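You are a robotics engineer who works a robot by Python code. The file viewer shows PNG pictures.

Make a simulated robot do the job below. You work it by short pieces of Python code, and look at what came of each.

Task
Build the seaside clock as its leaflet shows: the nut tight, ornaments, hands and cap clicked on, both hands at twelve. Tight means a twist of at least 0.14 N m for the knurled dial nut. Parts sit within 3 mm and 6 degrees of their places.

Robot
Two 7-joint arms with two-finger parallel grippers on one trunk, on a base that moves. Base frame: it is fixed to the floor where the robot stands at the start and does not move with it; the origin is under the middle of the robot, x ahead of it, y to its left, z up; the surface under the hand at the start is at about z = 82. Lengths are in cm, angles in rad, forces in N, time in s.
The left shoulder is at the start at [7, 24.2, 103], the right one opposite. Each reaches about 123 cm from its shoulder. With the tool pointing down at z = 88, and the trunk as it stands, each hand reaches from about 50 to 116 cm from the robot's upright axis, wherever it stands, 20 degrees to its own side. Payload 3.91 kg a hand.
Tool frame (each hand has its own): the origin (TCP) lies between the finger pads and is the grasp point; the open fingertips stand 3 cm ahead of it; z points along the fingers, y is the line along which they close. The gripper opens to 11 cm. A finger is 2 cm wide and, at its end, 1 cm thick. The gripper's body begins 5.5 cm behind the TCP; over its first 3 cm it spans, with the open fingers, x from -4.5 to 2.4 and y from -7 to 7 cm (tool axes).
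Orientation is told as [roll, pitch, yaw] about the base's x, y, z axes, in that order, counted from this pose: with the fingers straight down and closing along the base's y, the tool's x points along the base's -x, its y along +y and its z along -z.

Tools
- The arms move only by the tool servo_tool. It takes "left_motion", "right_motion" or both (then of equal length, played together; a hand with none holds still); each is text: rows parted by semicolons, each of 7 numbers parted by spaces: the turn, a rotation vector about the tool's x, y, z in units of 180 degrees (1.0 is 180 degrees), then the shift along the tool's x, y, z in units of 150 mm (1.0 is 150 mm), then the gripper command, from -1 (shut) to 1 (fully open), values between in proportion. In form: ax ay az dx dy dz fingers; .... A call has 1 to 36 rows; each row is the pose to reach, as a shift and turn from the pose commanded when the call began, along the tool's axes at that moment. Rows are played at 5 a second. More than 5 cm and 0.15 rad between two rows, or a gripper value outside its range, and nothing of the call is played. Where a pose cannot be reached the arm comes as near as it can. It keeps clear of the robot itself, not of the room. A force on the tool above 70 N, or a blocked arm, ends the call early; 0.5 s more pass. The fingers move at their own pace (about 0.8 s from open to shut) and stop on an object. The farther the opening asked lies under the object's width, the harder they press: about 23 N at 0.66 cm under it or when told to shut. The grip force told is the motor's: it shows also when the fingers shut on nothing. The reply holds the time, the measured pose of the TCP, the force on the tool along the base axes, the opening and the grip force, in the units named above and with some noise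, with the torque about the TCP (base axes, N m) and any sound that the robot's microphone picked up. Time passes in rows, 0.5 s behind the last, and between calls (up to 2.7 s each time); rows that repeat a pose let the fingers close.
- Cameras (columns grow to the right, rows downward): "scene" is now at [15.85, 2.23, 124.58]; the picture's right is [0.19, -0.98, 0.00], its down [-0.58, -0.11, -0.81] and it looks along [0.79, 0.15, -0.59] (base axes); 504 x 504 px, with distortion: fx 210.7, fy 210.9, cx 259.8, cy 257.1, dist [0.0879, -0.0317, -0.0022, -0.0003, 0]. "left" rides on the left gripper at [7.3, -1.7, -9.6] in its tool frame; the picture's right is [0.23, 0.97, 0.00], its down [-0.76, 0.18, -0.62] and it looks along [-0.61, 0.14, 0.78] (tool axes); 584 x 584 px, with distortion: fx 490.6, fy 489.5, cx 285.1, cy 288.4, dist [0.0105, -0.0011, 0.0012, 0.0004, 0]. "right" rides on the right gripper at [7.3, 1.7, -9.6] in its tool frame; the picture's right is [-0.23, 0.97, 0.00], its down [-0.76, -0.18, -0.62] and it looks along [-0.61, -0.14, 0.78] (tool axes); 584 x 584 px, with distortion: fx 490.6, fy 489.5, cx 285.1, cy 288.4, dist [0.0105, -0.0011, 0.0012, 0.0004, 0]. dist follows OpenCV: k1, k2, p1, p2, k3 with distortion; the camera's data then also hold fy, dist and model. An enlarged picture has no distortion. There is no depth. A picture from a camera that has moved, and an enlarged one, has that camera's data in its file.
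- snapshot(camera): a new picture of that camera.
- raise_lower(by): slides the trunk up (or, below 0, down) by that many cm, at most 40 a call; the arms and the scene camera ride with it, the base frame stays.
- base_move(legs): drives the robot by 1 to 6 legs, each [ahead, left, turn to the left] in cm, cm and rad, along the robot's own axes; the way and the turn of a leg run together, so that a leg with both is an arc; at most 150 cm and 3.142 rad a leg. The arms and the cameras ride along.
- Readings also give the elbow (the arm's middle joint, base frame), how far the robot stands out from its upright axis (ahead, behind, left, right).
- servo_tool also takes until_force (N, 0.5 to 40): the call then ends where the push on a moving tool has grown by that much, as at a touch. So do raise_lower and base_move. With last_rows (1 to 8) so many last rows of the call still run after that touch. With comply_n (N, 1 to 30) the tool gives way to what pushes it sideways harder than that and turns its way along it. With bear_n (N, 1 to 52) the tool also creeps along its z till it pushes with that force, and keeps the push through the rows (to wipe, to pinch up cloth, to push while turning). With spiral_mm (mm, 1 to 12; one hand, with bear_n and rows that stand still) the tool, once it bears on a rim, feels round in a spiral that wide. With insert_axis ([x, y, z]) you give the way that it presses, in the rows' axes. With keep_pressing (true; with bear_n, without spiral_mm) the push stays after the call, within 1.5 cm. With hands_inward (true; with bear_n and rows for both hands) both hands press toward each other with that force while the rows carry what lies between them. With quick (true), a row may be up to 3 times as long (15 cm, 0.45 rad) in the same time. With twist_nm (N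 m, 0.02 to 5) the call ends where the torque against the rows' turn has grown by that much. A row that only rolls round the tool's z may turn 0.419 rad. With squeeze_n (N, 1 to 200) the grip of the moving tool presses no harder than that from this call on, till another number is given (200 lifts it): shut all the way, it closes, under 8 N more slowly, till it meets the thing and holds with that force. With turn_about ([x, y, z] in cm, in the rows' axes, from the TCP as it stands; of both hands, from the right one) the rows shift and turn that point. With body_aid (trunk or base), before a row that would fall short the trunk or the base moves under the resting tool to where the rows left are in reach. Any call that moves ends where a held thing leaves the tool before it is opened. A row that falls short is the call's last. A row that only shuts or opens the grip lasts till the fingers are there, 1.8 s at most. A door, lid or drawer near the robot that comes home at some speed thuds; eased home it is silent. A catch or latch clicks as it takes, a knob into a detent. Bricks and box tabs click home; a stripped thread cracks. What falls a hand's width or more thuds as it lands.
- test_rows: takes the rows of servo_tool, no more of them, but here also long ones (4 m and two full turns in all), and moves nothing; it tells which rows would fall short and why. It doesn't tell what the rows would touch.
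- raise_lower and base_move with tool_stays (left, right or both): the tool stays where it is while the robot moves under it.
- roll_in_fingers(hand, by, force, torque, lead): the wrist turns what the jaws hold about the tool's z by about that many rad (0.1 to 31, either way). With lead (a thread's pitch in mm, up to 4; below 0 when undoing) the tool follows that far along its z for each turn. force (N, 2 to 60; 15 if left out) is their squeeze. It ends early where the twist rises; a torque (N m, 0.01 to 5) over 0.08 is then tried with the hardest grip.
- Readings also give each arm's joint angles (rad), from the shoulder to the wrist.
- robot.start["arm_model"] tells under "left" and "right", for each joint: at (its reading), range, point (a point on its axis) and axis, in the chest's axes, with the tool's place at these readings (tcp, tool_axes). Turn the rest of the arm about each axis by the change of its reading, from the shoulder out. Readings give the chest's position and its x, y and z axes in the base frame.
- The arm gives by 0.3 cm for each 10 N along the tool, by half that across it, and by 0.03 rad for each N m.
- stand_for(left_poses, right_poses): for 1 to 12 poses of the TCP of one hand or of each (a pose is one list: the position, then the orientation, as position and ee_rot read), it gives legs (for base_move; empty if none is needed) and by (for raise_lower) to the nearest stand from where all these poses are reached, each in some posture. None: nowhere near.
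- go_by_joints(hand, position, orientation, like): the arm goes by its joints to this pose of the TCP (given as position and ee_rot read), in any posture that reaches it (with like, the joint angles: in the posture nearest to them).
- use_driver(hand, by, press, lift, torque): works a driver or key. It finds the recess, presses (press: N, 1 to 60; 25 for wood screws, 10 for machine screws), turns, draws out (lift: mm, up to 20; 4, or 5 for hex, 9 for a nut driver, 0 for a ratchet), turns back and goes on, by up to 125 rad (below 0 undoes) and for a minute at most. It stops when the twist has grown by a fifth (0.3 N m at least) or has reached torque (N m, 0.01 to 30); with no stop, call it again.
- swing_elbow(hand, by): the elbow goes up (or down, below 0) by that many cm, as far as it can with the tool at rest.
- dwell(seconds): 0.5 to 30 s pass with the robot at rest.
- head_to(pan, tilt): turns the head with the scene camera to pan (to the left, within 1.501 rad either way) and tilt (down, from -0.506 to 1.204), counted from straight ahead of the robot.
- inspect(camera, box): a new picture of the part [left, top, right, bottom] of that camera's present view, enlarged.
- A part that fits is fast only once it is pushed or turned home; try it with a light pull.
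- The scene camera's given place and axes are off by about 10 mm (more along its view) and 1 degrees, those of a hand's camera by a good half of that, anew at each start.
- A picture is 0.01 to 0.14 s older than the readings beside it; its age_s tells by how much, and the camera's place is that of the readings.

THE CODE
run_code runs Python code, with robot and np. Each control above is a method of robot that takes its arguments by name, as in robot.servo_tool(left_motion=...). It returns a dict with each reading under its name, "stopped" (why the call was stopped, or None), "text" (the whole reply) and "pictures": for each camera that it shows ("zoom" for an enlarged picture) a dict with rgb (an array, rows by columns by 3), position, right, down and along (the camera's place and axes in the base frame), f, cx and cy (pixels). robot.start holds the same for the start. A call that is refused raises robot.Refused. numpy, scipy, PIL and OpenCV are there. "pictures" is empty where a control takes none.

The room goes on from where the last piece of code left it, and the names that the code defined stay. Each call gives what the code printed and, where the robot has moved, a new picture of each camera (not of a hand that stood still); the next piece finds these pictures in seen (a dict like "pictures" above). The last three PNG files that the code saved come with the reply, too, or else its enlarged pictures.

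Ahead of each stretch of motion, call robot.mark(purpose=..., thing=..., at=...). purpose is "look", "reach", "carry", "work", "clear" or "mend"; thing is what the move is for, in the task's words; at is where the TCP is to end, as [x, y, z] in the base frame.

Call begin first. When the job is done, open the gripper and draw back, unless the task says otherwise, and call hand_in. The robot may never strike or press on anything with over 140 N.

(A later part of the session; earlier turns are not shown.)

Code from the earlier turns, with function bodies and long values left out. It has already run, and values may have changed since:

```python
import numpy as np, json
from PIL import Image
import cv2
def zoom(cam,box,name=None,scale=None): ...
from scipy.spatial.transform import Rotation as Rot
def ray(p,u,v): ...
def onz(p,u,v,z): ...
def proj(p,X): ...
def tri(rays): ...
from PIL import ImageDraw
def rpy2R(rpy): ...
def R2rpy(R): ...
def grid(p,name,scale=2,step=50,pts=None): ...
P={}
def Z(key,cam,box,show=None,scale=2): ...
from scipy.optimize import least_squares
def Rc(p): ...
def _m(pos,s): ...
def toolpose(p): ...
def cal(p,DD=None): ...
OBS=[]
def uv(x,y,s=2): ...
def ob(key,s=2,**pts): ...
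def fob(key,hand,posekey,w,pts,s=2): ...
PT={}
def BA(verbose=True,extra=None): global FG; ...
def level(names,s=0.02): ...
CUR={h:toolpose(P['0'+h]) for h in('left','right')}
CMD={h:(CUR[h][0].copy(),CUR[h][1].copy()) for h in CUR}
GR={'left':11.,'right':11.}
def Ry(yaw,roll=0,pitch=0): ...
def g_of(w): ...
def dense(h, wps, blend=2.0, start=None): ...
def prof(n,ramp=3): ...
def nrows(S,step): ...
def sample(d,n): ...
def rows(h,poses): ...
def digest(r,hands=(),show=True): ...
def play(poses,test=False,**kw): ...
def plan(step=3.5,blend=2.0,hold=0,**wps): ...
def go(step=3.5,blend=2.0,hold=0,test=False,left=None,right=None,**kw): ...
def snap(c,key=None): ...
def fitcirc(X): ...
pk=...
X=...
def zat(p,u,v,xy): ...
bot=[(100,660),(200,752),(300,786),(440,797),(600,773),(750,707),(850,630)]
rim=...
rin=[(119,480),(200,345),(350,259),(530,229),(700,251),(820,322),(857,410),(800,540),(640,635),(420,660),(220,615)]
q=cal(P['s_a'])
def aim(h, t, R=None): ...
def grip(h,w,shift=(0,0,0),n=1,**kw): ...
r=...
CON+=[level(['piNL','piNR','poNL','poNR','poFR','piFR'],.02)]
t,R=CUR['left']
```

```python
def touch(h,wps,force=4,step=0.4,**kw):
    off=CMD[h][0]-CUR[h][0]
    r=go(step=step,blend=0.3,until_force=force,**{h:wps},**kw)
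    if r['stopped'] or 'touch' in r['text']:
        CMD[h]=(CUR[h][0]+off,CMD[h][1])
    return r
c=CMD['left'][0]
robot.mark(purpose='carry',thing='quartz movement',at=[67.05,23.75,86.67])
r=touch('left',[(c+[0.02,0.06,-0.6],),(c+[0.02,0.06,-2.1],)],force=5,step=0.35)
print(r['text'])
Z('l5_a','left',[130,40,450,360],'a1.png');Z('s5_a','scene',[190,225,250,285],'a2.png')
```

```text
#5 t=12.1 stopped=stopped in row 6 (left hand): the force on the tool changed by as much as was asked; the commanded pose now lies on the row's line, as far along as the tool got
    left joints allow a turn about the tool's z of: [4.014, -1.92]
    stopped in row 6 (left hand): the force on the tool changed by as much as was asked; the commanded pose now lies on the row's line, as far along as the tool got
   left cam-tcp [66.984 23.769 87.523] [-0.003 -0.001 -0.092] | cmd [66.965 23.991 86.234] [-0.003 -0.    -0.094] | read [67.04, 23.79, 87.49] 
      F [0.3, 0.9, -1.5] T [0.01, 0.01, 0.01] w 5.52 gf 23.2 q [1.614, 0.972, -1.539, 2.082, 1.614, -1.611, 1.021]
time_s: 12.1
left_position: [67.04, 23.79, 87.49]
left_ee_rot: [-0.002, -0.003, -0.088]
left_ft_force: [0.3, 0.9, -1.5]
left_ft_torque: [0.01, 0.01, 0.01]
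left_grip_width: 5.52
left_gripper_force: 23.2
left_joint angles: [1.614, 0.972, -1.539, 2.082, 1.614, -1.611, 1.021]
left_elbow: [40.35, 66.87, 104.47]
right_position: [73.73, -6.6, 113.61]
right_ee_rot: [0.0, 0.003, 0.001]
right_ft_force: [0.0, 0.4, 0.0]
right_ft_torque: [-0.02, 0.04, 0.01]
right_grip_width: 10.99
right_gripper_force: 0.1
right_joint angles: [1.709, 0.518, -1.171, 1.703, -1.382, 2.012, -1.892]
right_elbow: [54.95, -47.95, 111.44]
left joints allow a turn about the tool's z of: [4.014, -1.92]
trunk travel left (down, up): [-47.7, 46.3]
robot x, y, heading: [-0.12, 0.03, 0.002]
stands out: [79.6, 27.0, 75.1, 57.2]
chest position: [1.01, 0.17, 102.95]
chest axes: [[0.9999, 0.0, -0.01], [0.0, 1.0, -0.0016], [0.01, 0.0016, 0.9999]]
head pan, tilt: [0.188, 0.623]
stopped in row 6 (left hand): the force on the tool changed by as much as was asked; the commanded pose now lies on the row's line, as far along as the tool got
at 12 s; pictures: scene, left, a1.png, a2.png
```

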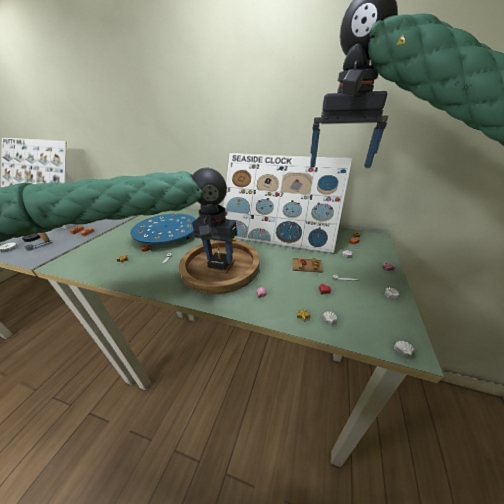

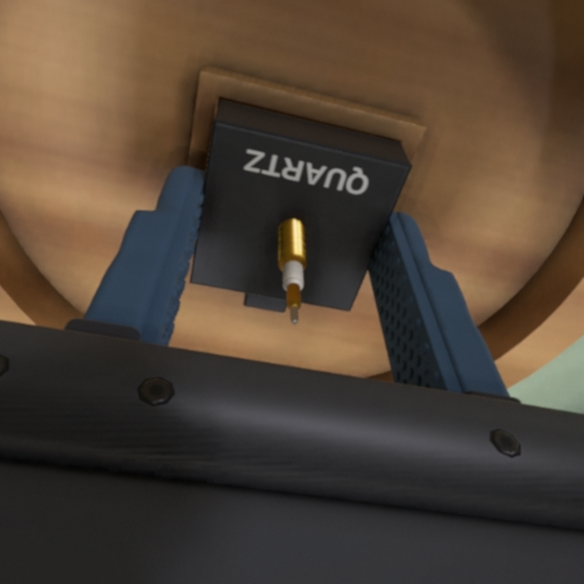

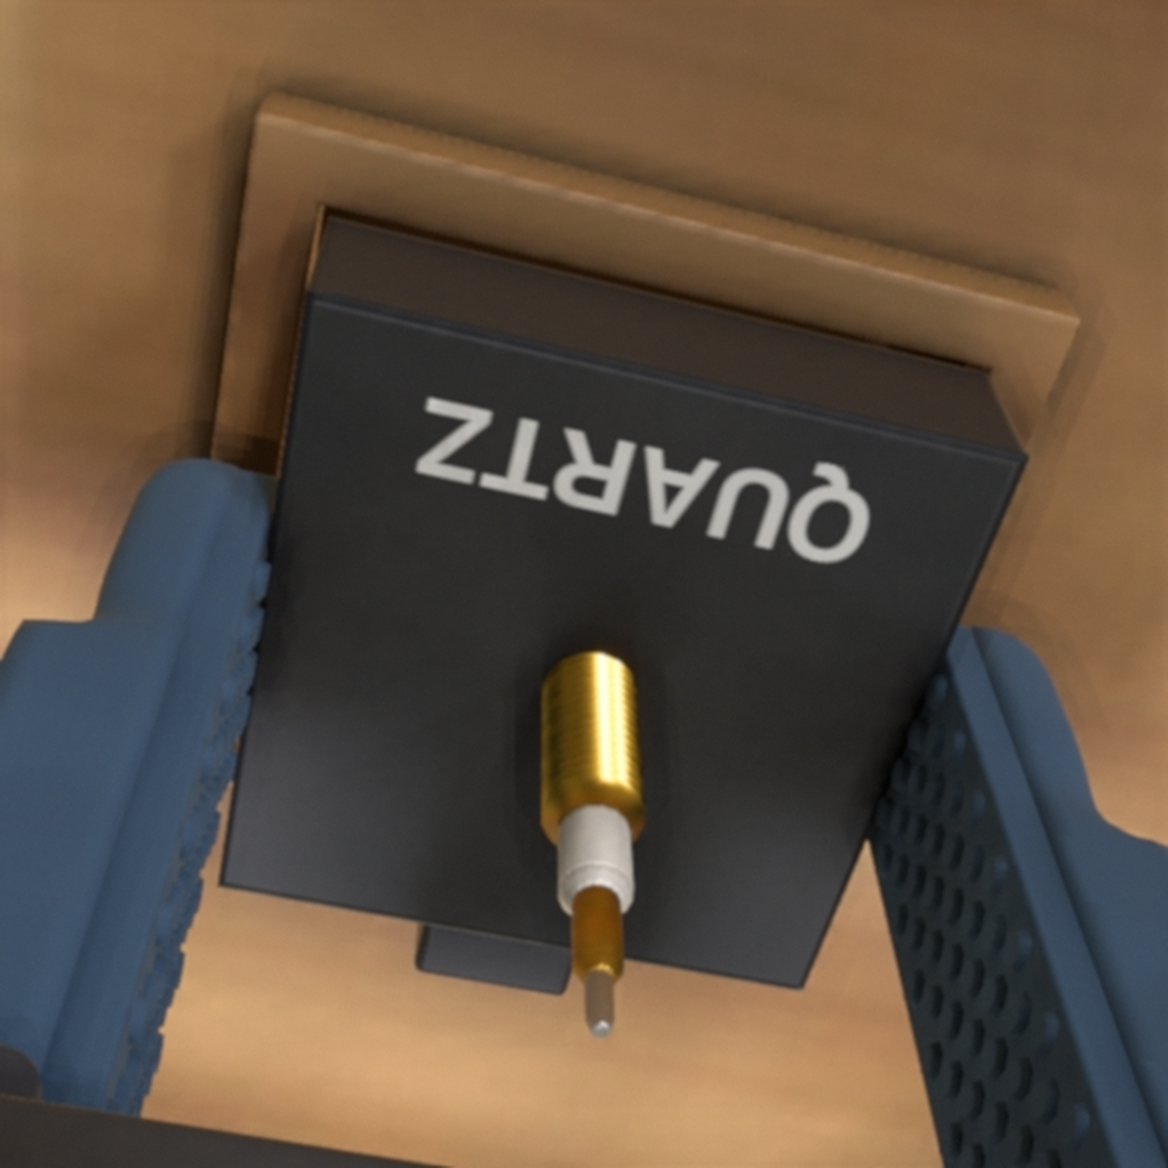

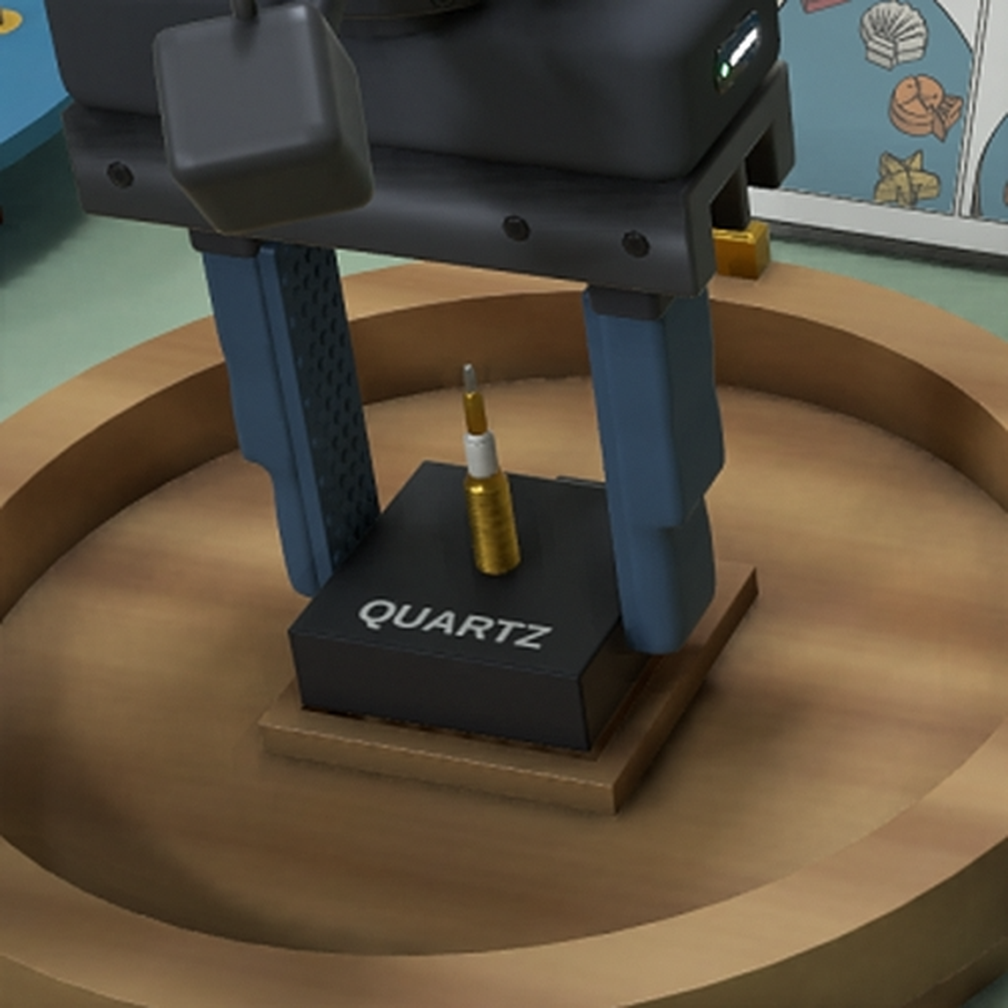

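```python
ob('l5_a',piNR=(324,207),piNL=(989,369),poNR=(258,111),poNL=(1080,322))
q=cal(P['l5_a']);t,R=CUR['left']
A={n:onz(q,*uv(*u),83.384) for n,u in dict(iNR=(324,207),iNL=(989,369)).items()}
zb=t[2]-3.99
B={n:onz(q,*uv(*u),zb) for n,u in dict(NR=(329,220),NL=(984,374)).items()}
print(A,B)
for n in('NR','NL'): print(n,R.T@(B[n]-A['i'+n]))
print(CMD['left'][0])
```

```text
{'iNR': array([63.909, 21.17 , 83.384]), 'iNL': array([64.453, 26.833, 83.384])} {'NR': array([63.957, 21.229, 83.533]), 'NL': array([64.447, 26.76 , 83.533])}
NR [-0.042  0.063 -0.149]
NL [-0.001 -0.074 -0.149]
[66.896 24.016 87.336]
at 12 s; pictures: none, as the robot has not moved
```

```python
c,Rm=CMD['left'];R2=Rot.from_rotvec([0,0,-0.005]).as_matrix()@Rm
r=touch('left',[(c+[0.07,-0.005,-0.03],R2),(c+[0.07,-0.005,-1.1],)],force=5,step=0.2)
Z('l6_a','left',[130,40,450,360],'a1.png')
```

```text
#6 t=13.4 stopped=stopped in row 4 (left hand): the force on the tool changed by as much as was asked; the commanded pose now lies on the row's line, as far along as the tool got
    left joints allow a turn about the tool's z of: [4.014, -1.92]
    stopped in row 4 (left hand): the force on the tool changed by as much as was asked; the commanded pose now lies on the row's line, as far along as the tool got
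   left cam-tcp [67.043 23.851 87.411] [-0.004 -0.002 -0.1  ] | cmd [66.966 24.011 86.236] [-0.003 -0.    -0.099] | read [67.07, 23.84, 87.48] 
      F [0.2, -0.3, -0.7] T [-0.01, -0.03, -0.01] w 5.52 gf 23.2 q [1.613, 0.972, -1.536, 2.082, 1.613, -1.611, 1.011]
at 13 s; pictures: scene, a1.png
```

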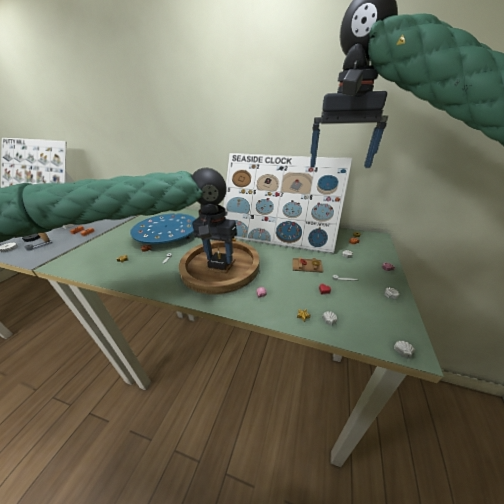

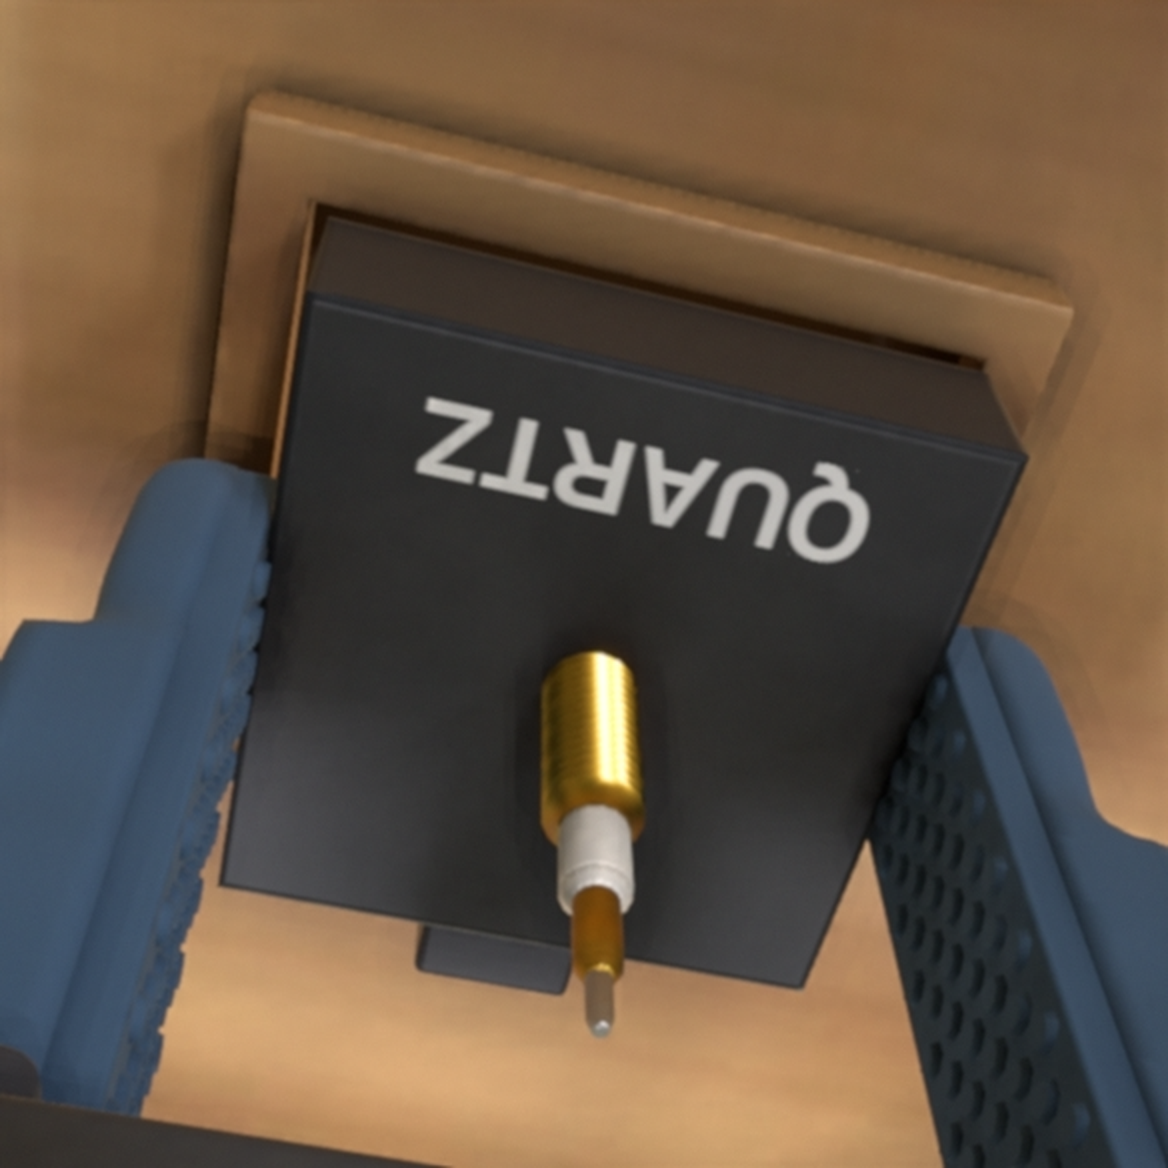

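```python
def feel(h,force=8,mm=2,n=3,**kw):
    off=CMD[h][0]-CUR[h][0];t,R=CMD[h]
    r=play({h:[(t,R,GR[h])]*n},bear_n=force,spiral_mm=mm,**kw)
    CMD[h]=(CUR[h][0]+off,R)
    return r
robot.mark(purpose='work',thing='quartz movement',at=[67.03,23.78,86.67])
r=feel('left',8,2)
Z('l7_a','left',[130,40,450,360],'a1.png');Z('s7_a','scene',[190,225,250,285],'a2.png')
```

```text
#7 t=30.9 stopped=None
    left joints allow a turn about the tool's z of: [4.014, -1.92]
    the left tool went since the first touch: [0.05, 0.01, -0.02]
   left cam-tcp [67.058 23.78  86.824] [-0.002  0.003 -0.107] | cmd [66.955 24.099 87.224] [-0.003 -0.    -0.099] | read [67.18, 23.9, 86.85] 
      F [-5.7, -0.2, 7.2] T [0.12, 0.03, 0.44] w 5.51 gf 22.8 q [1.571, 0.969, -1.503, 2.075, 1.597, -1.627, 1.004]
at 31 s; pictures: scene, left, a1.png, a2.png
```

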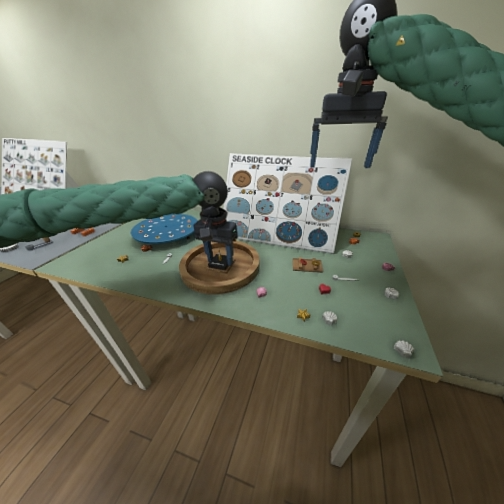

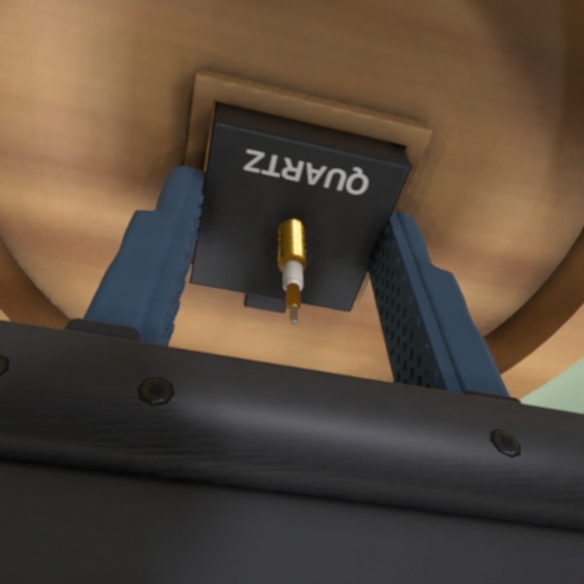

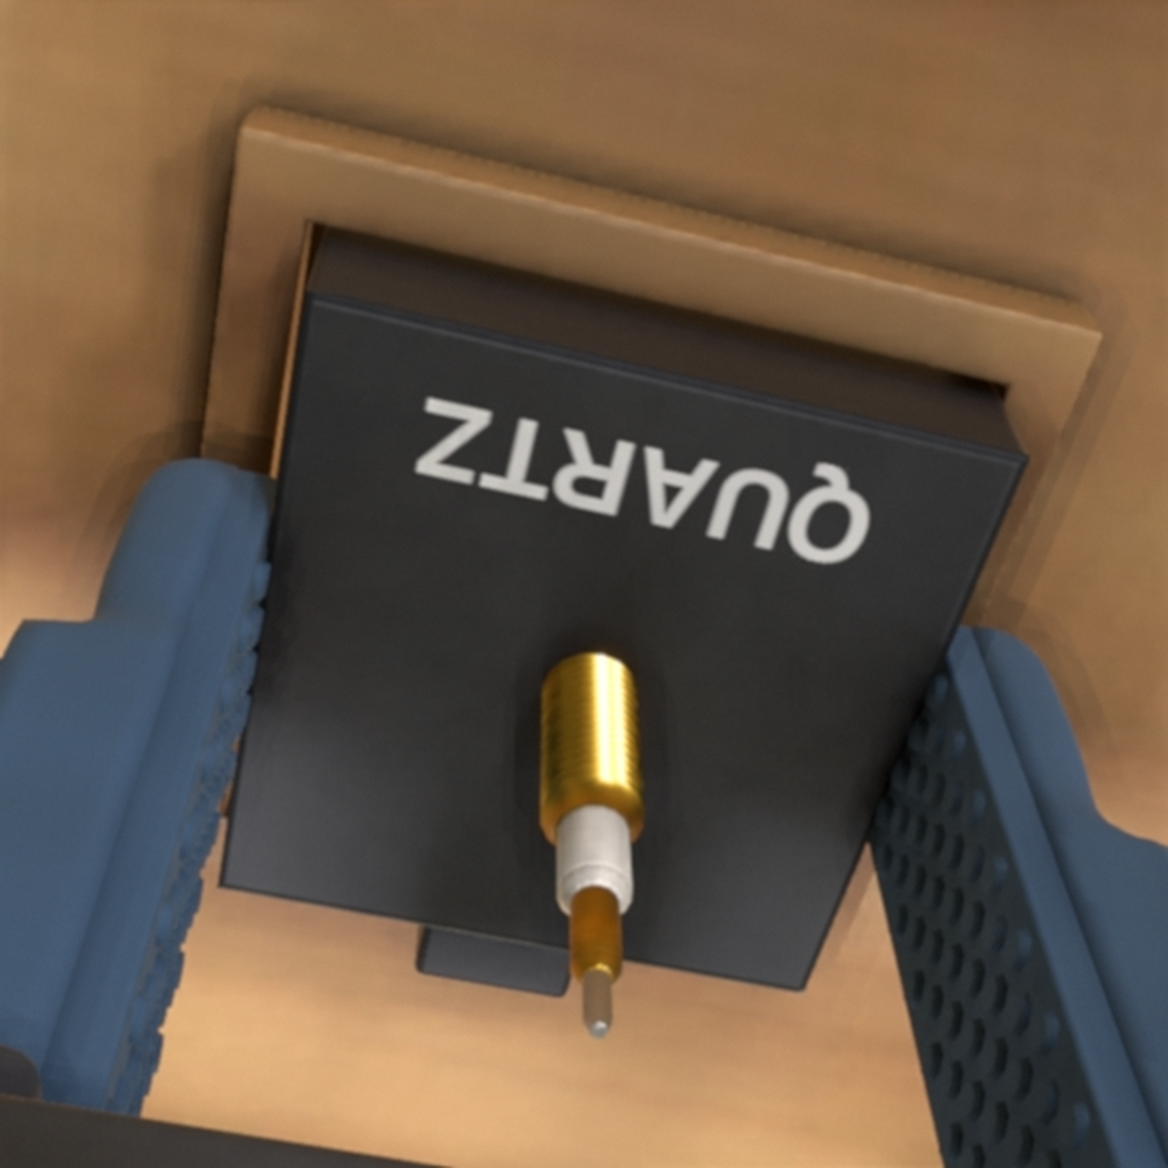

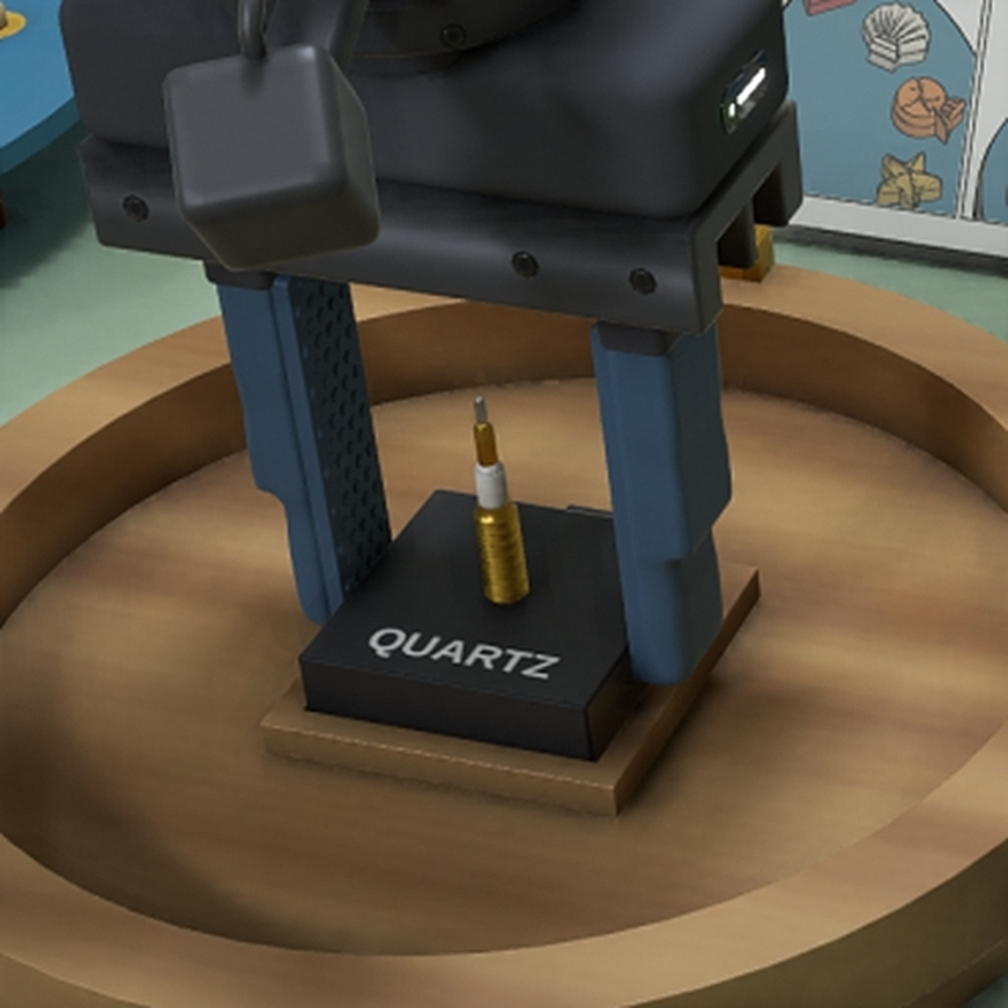

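```python
Z('s7_r','scene',[292,248,326,282]);Z('r7_r','right',[275,0,385,70])
from scipy import ndimage as ndi
def hsv(p): return cv2.cvtColor(cv2.GaussianBlur(p['rgb'],(0,0),0.8),cv2.COLOR_RGB2HSV).astype(float)
def contour_of(mask,seed=None,border=2):
    lab,n=ndi.label(mask)
    if seed is None: k=1+np.argmax(ndi.sum(mask,lab,range(1,n+1)))
    else:
        d=ndi.distance_transform_edt(lab==0,return_indices=True)[1];y,x=int(seed[1]),int(seed[0]);k=lab[d[0][y,x],d[1][y,x]]
    m=ndi.binary_fill_holes(lab==k)
    big=cv2.resize(cv2.GaussianBlur(m.astype(np.float32),(0,0),0.8),None,fx=4,fy=4,interpolation=cv2.INTER_LINEAR)>0.5
    cs,_=cv2.findContours(big.astype(np.uint8),cv2.RETR_EXTERNAL,cv2.CHAIN_APPROX_NONE)
    c=(max(cs,key=len)[:,0,:].astype(float)+.5)/4-.5
    H,W=mask.shape;ok=(c[:,0]>border)&(c[:,1]>border)&(c[:,0]<W-1-border)&(c[:,1]<H-1-border)
    return c[ok][::6]
def sdist(poly,pts):
    # signed distance to a convex polygon (outside +)
    from scipy.spatial import ConvexHull
    h=ConvexHull(poly);return (pts@h.equations[:,:2].T+h.equations[:,2]).max(1)
def cylpts(c,n,r,h,N=72):
    n=n/np.linalg.norm(n);a=np.cross(n,[1,0,0]);a/=np.linalg.norm(a);b=np.cross(n,a);th=np.linspace(0,2*np.pi,N,endpoint=False)
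    ring=r*(np.outer(np.cos(th),a)+np.outer(np.sin(th),b));return np.r_[c+ring,c+ring-h*n]
def overlay(p,name,sets,scale=2):
    im=Image.fromarray(p['rgb']).resize((int(p['rgb'].shape[1]*scale),int(p['rgb'].shape[0]*scale)),Image.LANCZOS);d=ImageDraw.Draw(im)
    for pts,col in sets:
        for u,v in pts:
            x,y=(u+.5)*scale-.5,(v+.5)*scale-.5;d.ellipse([x-1,y-1,x+1,y+1],fill=col)
    im.save(name)
def redmask(p):
    f=cv2.GaussianBlur(p['rgb'],(0,0),0.8).astype(float);return (f[...,0]>2.05*f[...,1])&(f[...,0]>35)&(f[...,2]>0.75*f[...,1])
V=[(cal(P[k]),contour_of(redmask(P[k]))) for k in('s7_r','r7_r')]
def fitcyl(V,x0,fix={},loss=0.02):
    x0=np.array(x0,float);fr=[i for i in range(7) if i not in fix]
    for i in fix: x0[i]=fix[i]
    def full(y): x=x0.copy();x[fr]=y;return x
    def f(y):
        x=full(y);X=cylpts(x[:3],np.array([x[3],x[4],1]),x[5],x[6])
        return np.concatenate([sdist(proj(q,X),c)*np.linalg.norm(x[:3]-q['position'])/q['f'] for q,c in V])
    s=least_squares(f,x0[fr],loss='cauchy',f_scale=loss,diff_step=1e-6,x_scale=0.1);return full(s.x),np.median(abs(s.fun))
x,e=fitcyl(V,[72.7,-1.6,83.0,0,-.55,1.1,.3],loss=0.03);print(x,e);RW=x
for i,(q,c) in enumerate(V): overlay(q,'a%d.png'%(i+1),[(c,(0,255,0)),(proj(q,cylpts(x[:3],np.array([x[3],x[4],1]),x[5],x[6])),(0,255,255))])
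print(PT['rw'],PT['yw'],PT['restFL'])
```

```text
[72.652 -1.703 83.023  0.031 -0.538  1.19   0.292] 0.006005774912663014
[72.637 -1.683 83.072] [72.401 -5.269 83.199] [75.162  1.834 82.181]
at 31 s; pictures: a1.png, a2.png
```

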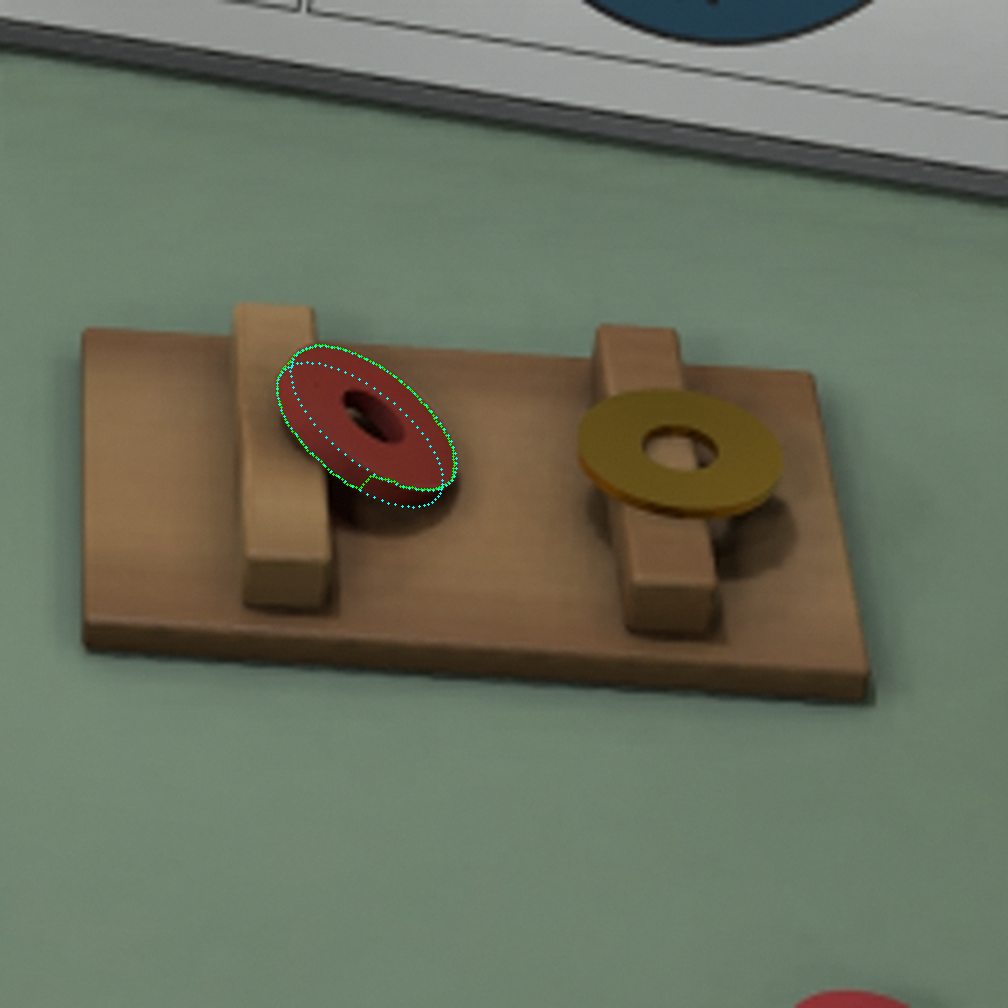

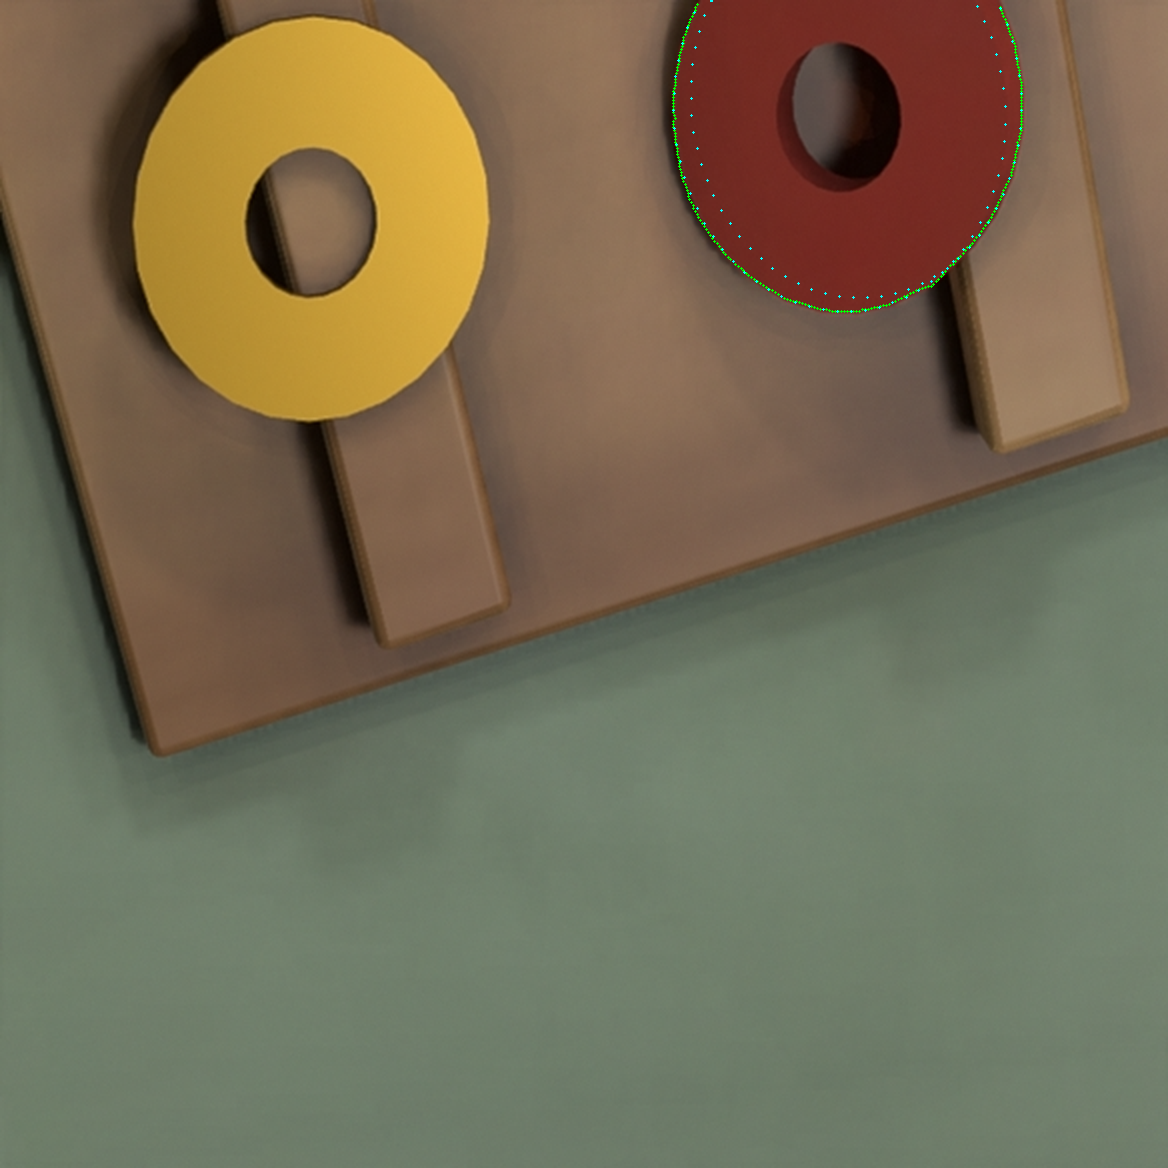

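```python
def Rz_x(z,x):
    z=np.array(z,float);z/=np.linalg.norm(z);x=np.array(x,float);x-=z*(x@z);x/=np.linalg.norm(x);return np.stack([x,np.cross(z,x),z],1)
nW=np.array([RW[3],RW[4],1]);nW/=np.linalg.norm(nW)
RWt=Rz_x(-nW,[-RW[3],-RW[4],0]);print(R2rpy(RWt))
preW=RW[:3]+nW*6.0
DC=np.array([83.25,50.63]);
def dialposes(c,th,z,rad=12.08):
    u=np.array([-np.sin(th),np.cos(th)])
    return (np.r_[c+u*rad,z],Ry(th+np.pi/2)),(np.r_[c-u*rad,z],Ry(th-np.pi/2))
def trow(h,*poses):
    return robot.test_rows(**{h+'_motion':rows(h,[(p[0],p[1],5) for p in poses])})['text']
print(trow('right',(preW,RWt)))
for th in(10.7,-4,-19.3):
    L,Rr=dialposes(DC,np.radians(th),88);L2,R2=dialposes(np.array([67,23.8]),np.radians(th-16.2),88)
    print(th,L[0],Rr[0],trow('left',L,L2),'|',trow('right',(preW,RWt),Rr,R2))
q=cal(P['0scene']);print('leaflet left foot',onz(cal(P['s2_c']),*uv(497,168),82.1))
e=PT['lfj']-PT['lfi'];print(e/e[2])
o,d=ray(q,229.5,152);print(tri([(o,d),(onz(cal(P['s2_c']),*uv(497,156),82.5),e/np.linalg.norm(e))]))
```

```text
[ 0.     0.494 -1.514]
every row is in reach
10.7 [81.007 62.5   88.   ] [85.493 38.76  88.   ] every row is in reach | right hand would fall short: row 3 (row 3: the arm would meet the other arm; short by 17.7 cm and 0.157 rad; the last pose is in reach with the trunk moved by 5.0 cm; with body_aid the robot looks for a place from which the rows are in reach)
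-4 [84.093 62.681 88.   ] [82.407 38.579 88.   ] every row is in reach | right hand would fall short: row 3 (row 3: the arm would meet the other arm; short by 25.6 cm and 0.227 rad; the last pose is in reach with the trunk moved by 5.0 cm; with body_aid the robot looks for a place from which the rows are in reach)
-19.3 [87.243 62.031 88.   ] [79.257 39.229 88.   ] every row is in reach | right hand would fall short: row 2, 3 (row 2: the arm would meet the other arm; short by 2.6 cm and 0.035 rad; the last pose is in reach with the trunk moved by 5.0 cm; with body_aid the robot looks for a place from which the rows are in reach)
leaflet left foot [85.105 30.232 82.1  ]
[ 0.557 -0.064  1.   ]
(array([ 99.982,  28.534, 108.916]), [0.025, 0.025])
at 31 s; pictures: scene
```

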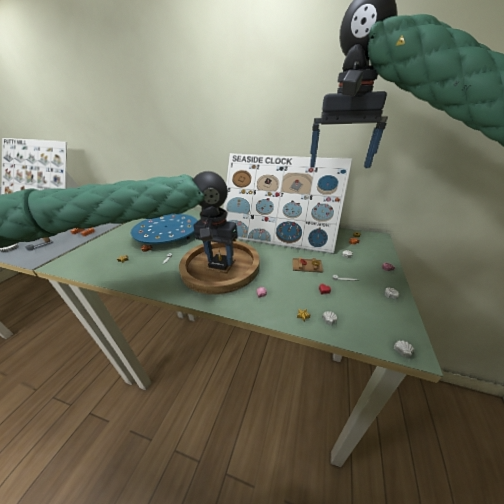

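```python
TH=np.radians(3.0)
L,Rr=dialposes(DC,TH,92.5,13.2)
c,Rm=CMD['left']
CUR['right']=toolpose(snap('right'));CMD['right']=(CUR['right'][0].copy(),CUR['right'][1].copy())
GR['left']=7.0
dl=dense('left',[(c+[0,0,8],),(L[0]+[-3,-6,2.5],L[1]),(L[0],)],blend=3.5)
nl=nrows(dl[0][-1],4.0);pl=[(c,Rm,7.0)]*3+sample(dl,nl)
dr=dense('right',[(preW+nW*7,RWt,3.8),(preW,)],blend=4)
pr=sample(dr,len(pl));print(len(pl))
play(dict(left=pl,right=pr),test=True)
robot.mark(purpose='reach',thing='red washer',at=preW.tolist())
r=play(dict(left=pl,right=pr))
Z('r8_a','right',[170,70,410,310],'a1.png');Z('s8_a','scene',[280,235,340,295],'a2.png');Z('s8_m','scene',[200,235,242,277],'a3.png')
```

```text
22
every row is in reach
#8 t=37.4 stopped=None
    left joints allow a turn about the tool's z of: [4.712, -1.047]
    right joints allow a turn about the tool's z of: [4.189, -2.443]
   left cam-tcp [82.966 63.738 92.212] [0.001 0.004 1.621] | cmd [82.559 63.812 92.5  ] [0.    0.    1.623] | read [82.89, 63.59, 92.21] 
      F [0.2, 0.0, -0.4] T [0.0, 0.01, 0.01] w 6.98 gf 0.0 q [1.667, 1.138, -1.522, 1.381, 1.583, -1.7, 1.868]
   right cam-tcp [72.646 -4.619 88.529] [-0.001  0.488 -1.515] | cmd [72.814 -4.543 88.306] [ 0.     0.494 -1.514] | read [72.7, -4.62, 88.45] 
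      F [0.1, -0.4, 0.2] T [-0.01, 0.01, 0.01] w 3.79 gf 0.0 q [1.566, 0.745, -1.499, 1.915, -1.333, 1.192, -0.492]
at 37 s; pictures: scene, right, left, a1.png, a2.png, a3.png
```

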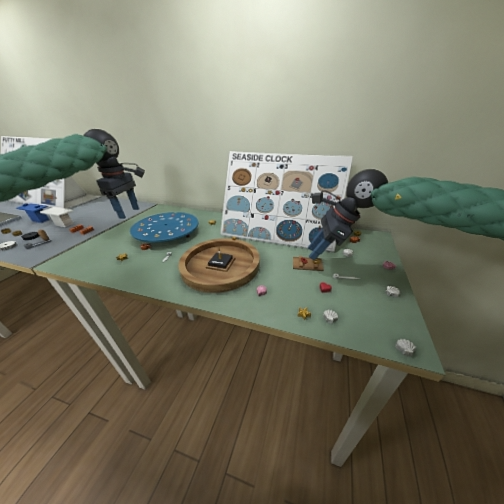

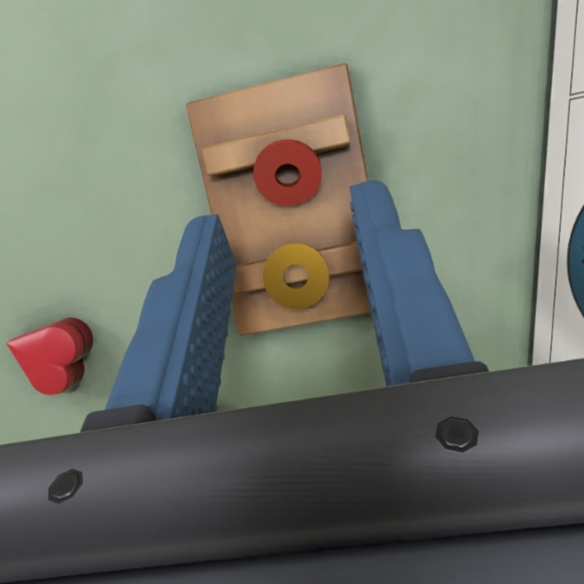

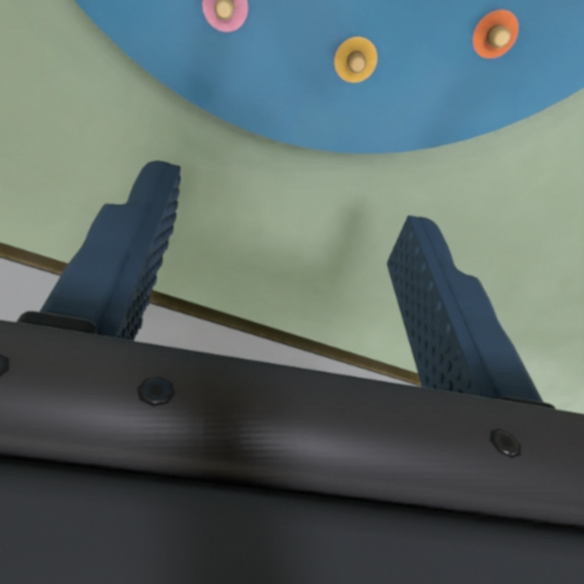

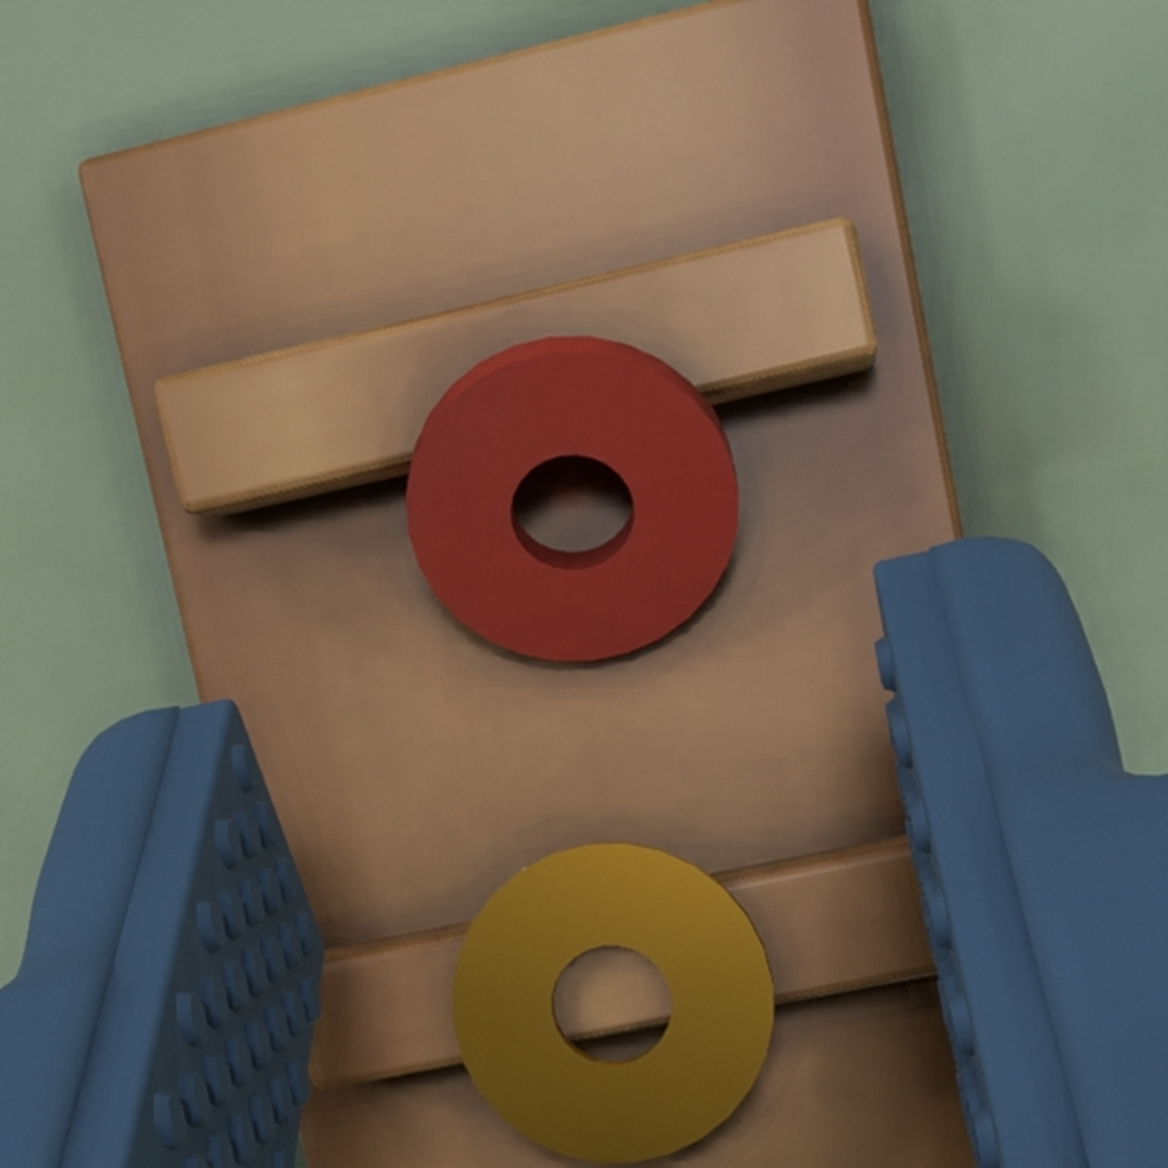

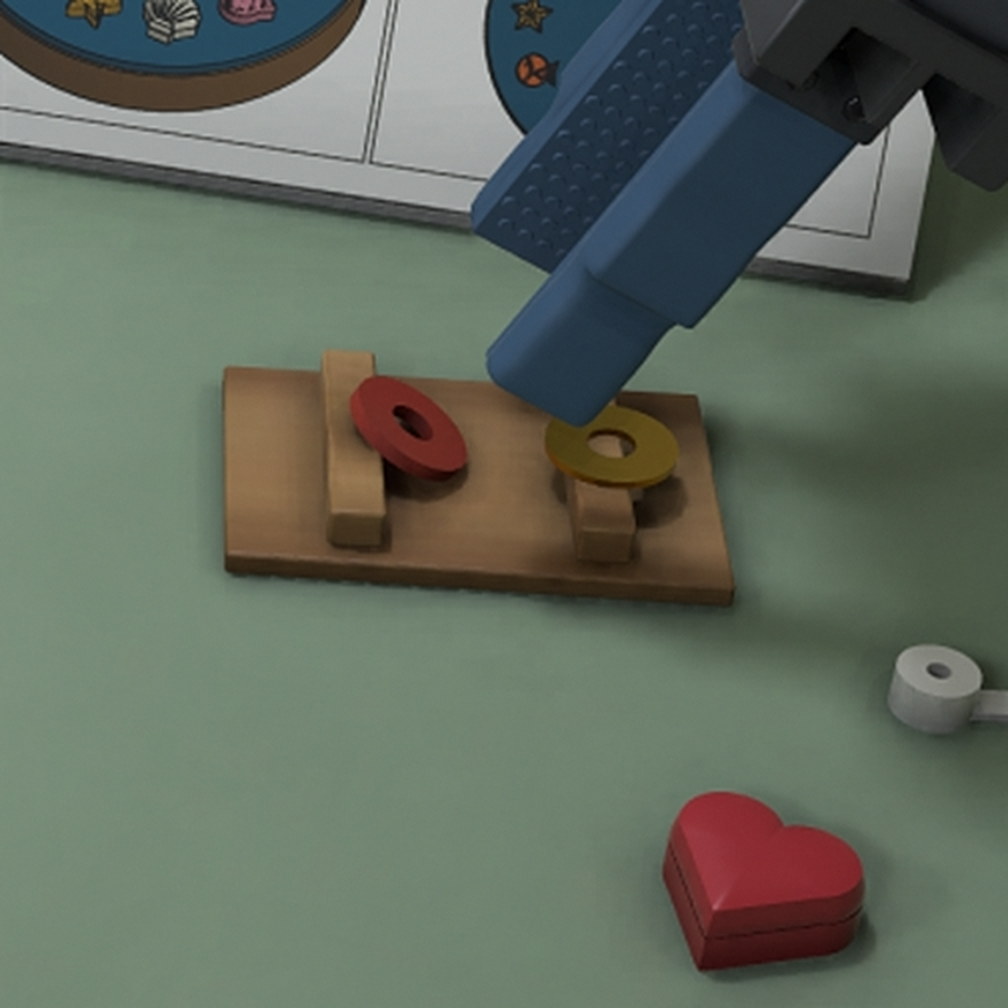

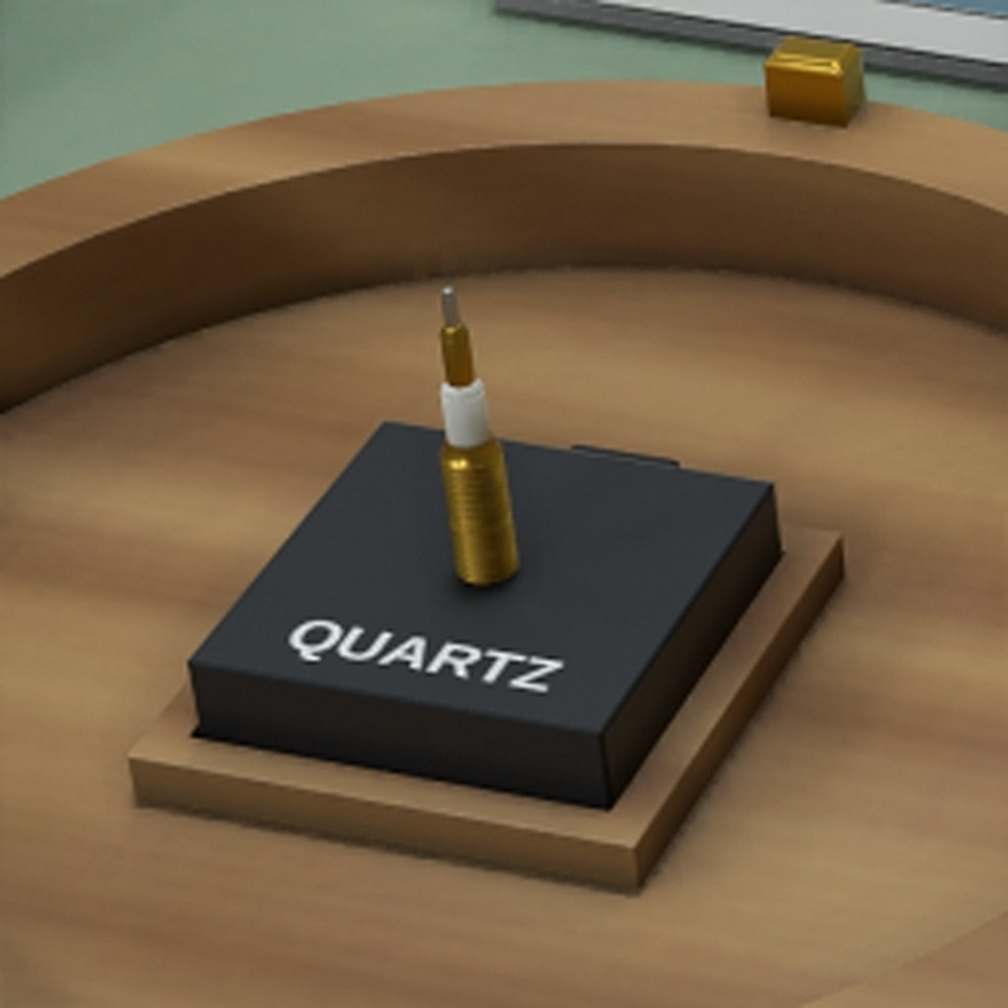

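```python
ob('r8_a',rw=(573,512),yw=(613,1003),restNL=(79,163),raFL=(849,216),raNL=(155,381),raNR=(185,505),raFR=(877,347))
ob('s8_a',rw=(412,423),yw=(611,442),restFL=(224,367),restFR=(697,396),restNL=(225,554),restNR=(734,588),raFL=(324,351),raFR=(373,353),raNL=(329,511),raNR=(384,514))
ob('r7_r',rw=(839,117),yw=(311,222),restFR=(157,757),raFR=(1002,451),raFL=(1130,408))
ob('8right',1,restFL=(347,64),restNR=(240,335))
fob('r8_a','right','8right',3.8,{(1,-1):(232,699),(-1,-1):(324,950),(1,1):(874,565)})
fob('s8_a','right','8right',3.8,{(1,1):(476,231)})
Z('l8_a','left',[310,0,540,110])
def blob(p,seed,tol=38):
    f=cv2.GaussianBlur(p['rgb'],(0,0),0.7).astype(float);f=f/ (f.sum(2,keepdims=True)+1)
    return f
def ringfit(p,seed):
    f=cv2.GaussianBlur(p['rgb'],(0,0),0.7).astype(float);m=(f[...,2]-f[...,0])<20
    c=contour_of(m,seed);e=cv2.fitEllipse(c.astype(np.float32));return e
q=cal(P['l8_a'])
for n in('d8','d9'):
    s=proj(q,PT[n])[0];e=ringfit(q,s);print(n,s,e);OBS.append(('l8_a',n,e[0]))
CON+=[level(['restFL','restFR','restNL','restNR'],.02),level(['raFL','raFR','raNL','raNR'],.02)]
BA()
for n in PT:
    if n[0] in 'ry' or n in('nut','d9','d6','nNLb','lfc'): print(n,PT[n])
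V=[(cal(P[k]),contour_of(redmask(P[k]),proj(cal(P[k]),PT['rw'])[0]+[0,0])) for k in('s7_r','r7_r','r8_a','s8_a')]
x,e=fitcyl(V,RW,loss=0.02);print(x,e);RW=x
overlay(V[2][0],'a1.png',[(V[2][1],(0,255,0)),(proj(V[2][0],cylpts(x[:3],np.array([x[3],x[4],1]),x[5],x[6])),(0,255,255))])
```

```text
d8 [505.478  91.786] ((470.8701171875, 111.76531982421875), (104.43571472167969, 135.86508178710938), 37.45241928100586)
d9 [142.103 157.316] ((116.06871795654297, 175.95594787597656), (108.1026382446289, 120.51227569580078), 26.35707664489746)
cost 45.796649489161986 385 FG [0.966 0.084 2.918]
scene [ 0.021 -0.003  0.012  0.556  0.835  2.39 ] +- [0.002 0.001 0.001 0.081 0.148 0.077]
left [ 0.002  0.007 -0.004 -0.294  0.313 -1.141] +- [0.001 0.001 0.001 0.021 0.039 0.061]
right [ 0.006 -0.007 -0.001 -0.     0.022 -0.452] +- [0.001 0.002 0.001 0.031 0.037 0.069]
worst [('s8_a', (1, 1), array([-0.082, -0.055])), ('l_a', 'st1', array([-0.07 , -0.057])), ('s_a', 'mNL', array([-0.083,  0.013])), ('s_a', 'mFR', array([-0.039, -0.07 ])), ('s1_f', (1, -1), array([0.061, 0.043]))]
d6 [75.116 49.282 85.633]
d9 [81.991 59.444 85.621]
lfc [ 80.131 -11.262  82.593]
nut [ 94.335 -20.847  83.004]
restFL [74.977  1.951 82.45 ]
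restFR [75.519 -6.957 82.452]
rw [72.474 -1.564 83.338]
yw [72.254 -5.132 83.471]
nNLb [54.32  41.187 82.138]
raFL [74.68   0.136 83.264]
raFR [74.753 -0.765 83.264]
raNL [69.554 -0.158 83.266]
raNR [69.621 -1.079 83.268]
restNL [69.037  1.608 82.451]
restNR [69.593 -7.343 82.45 ]
[72.46  -1.559 83.295  0.013 -0.531  1.2    0.222] 0.009295154348117455
at 37 s; pictures: a1.png
```

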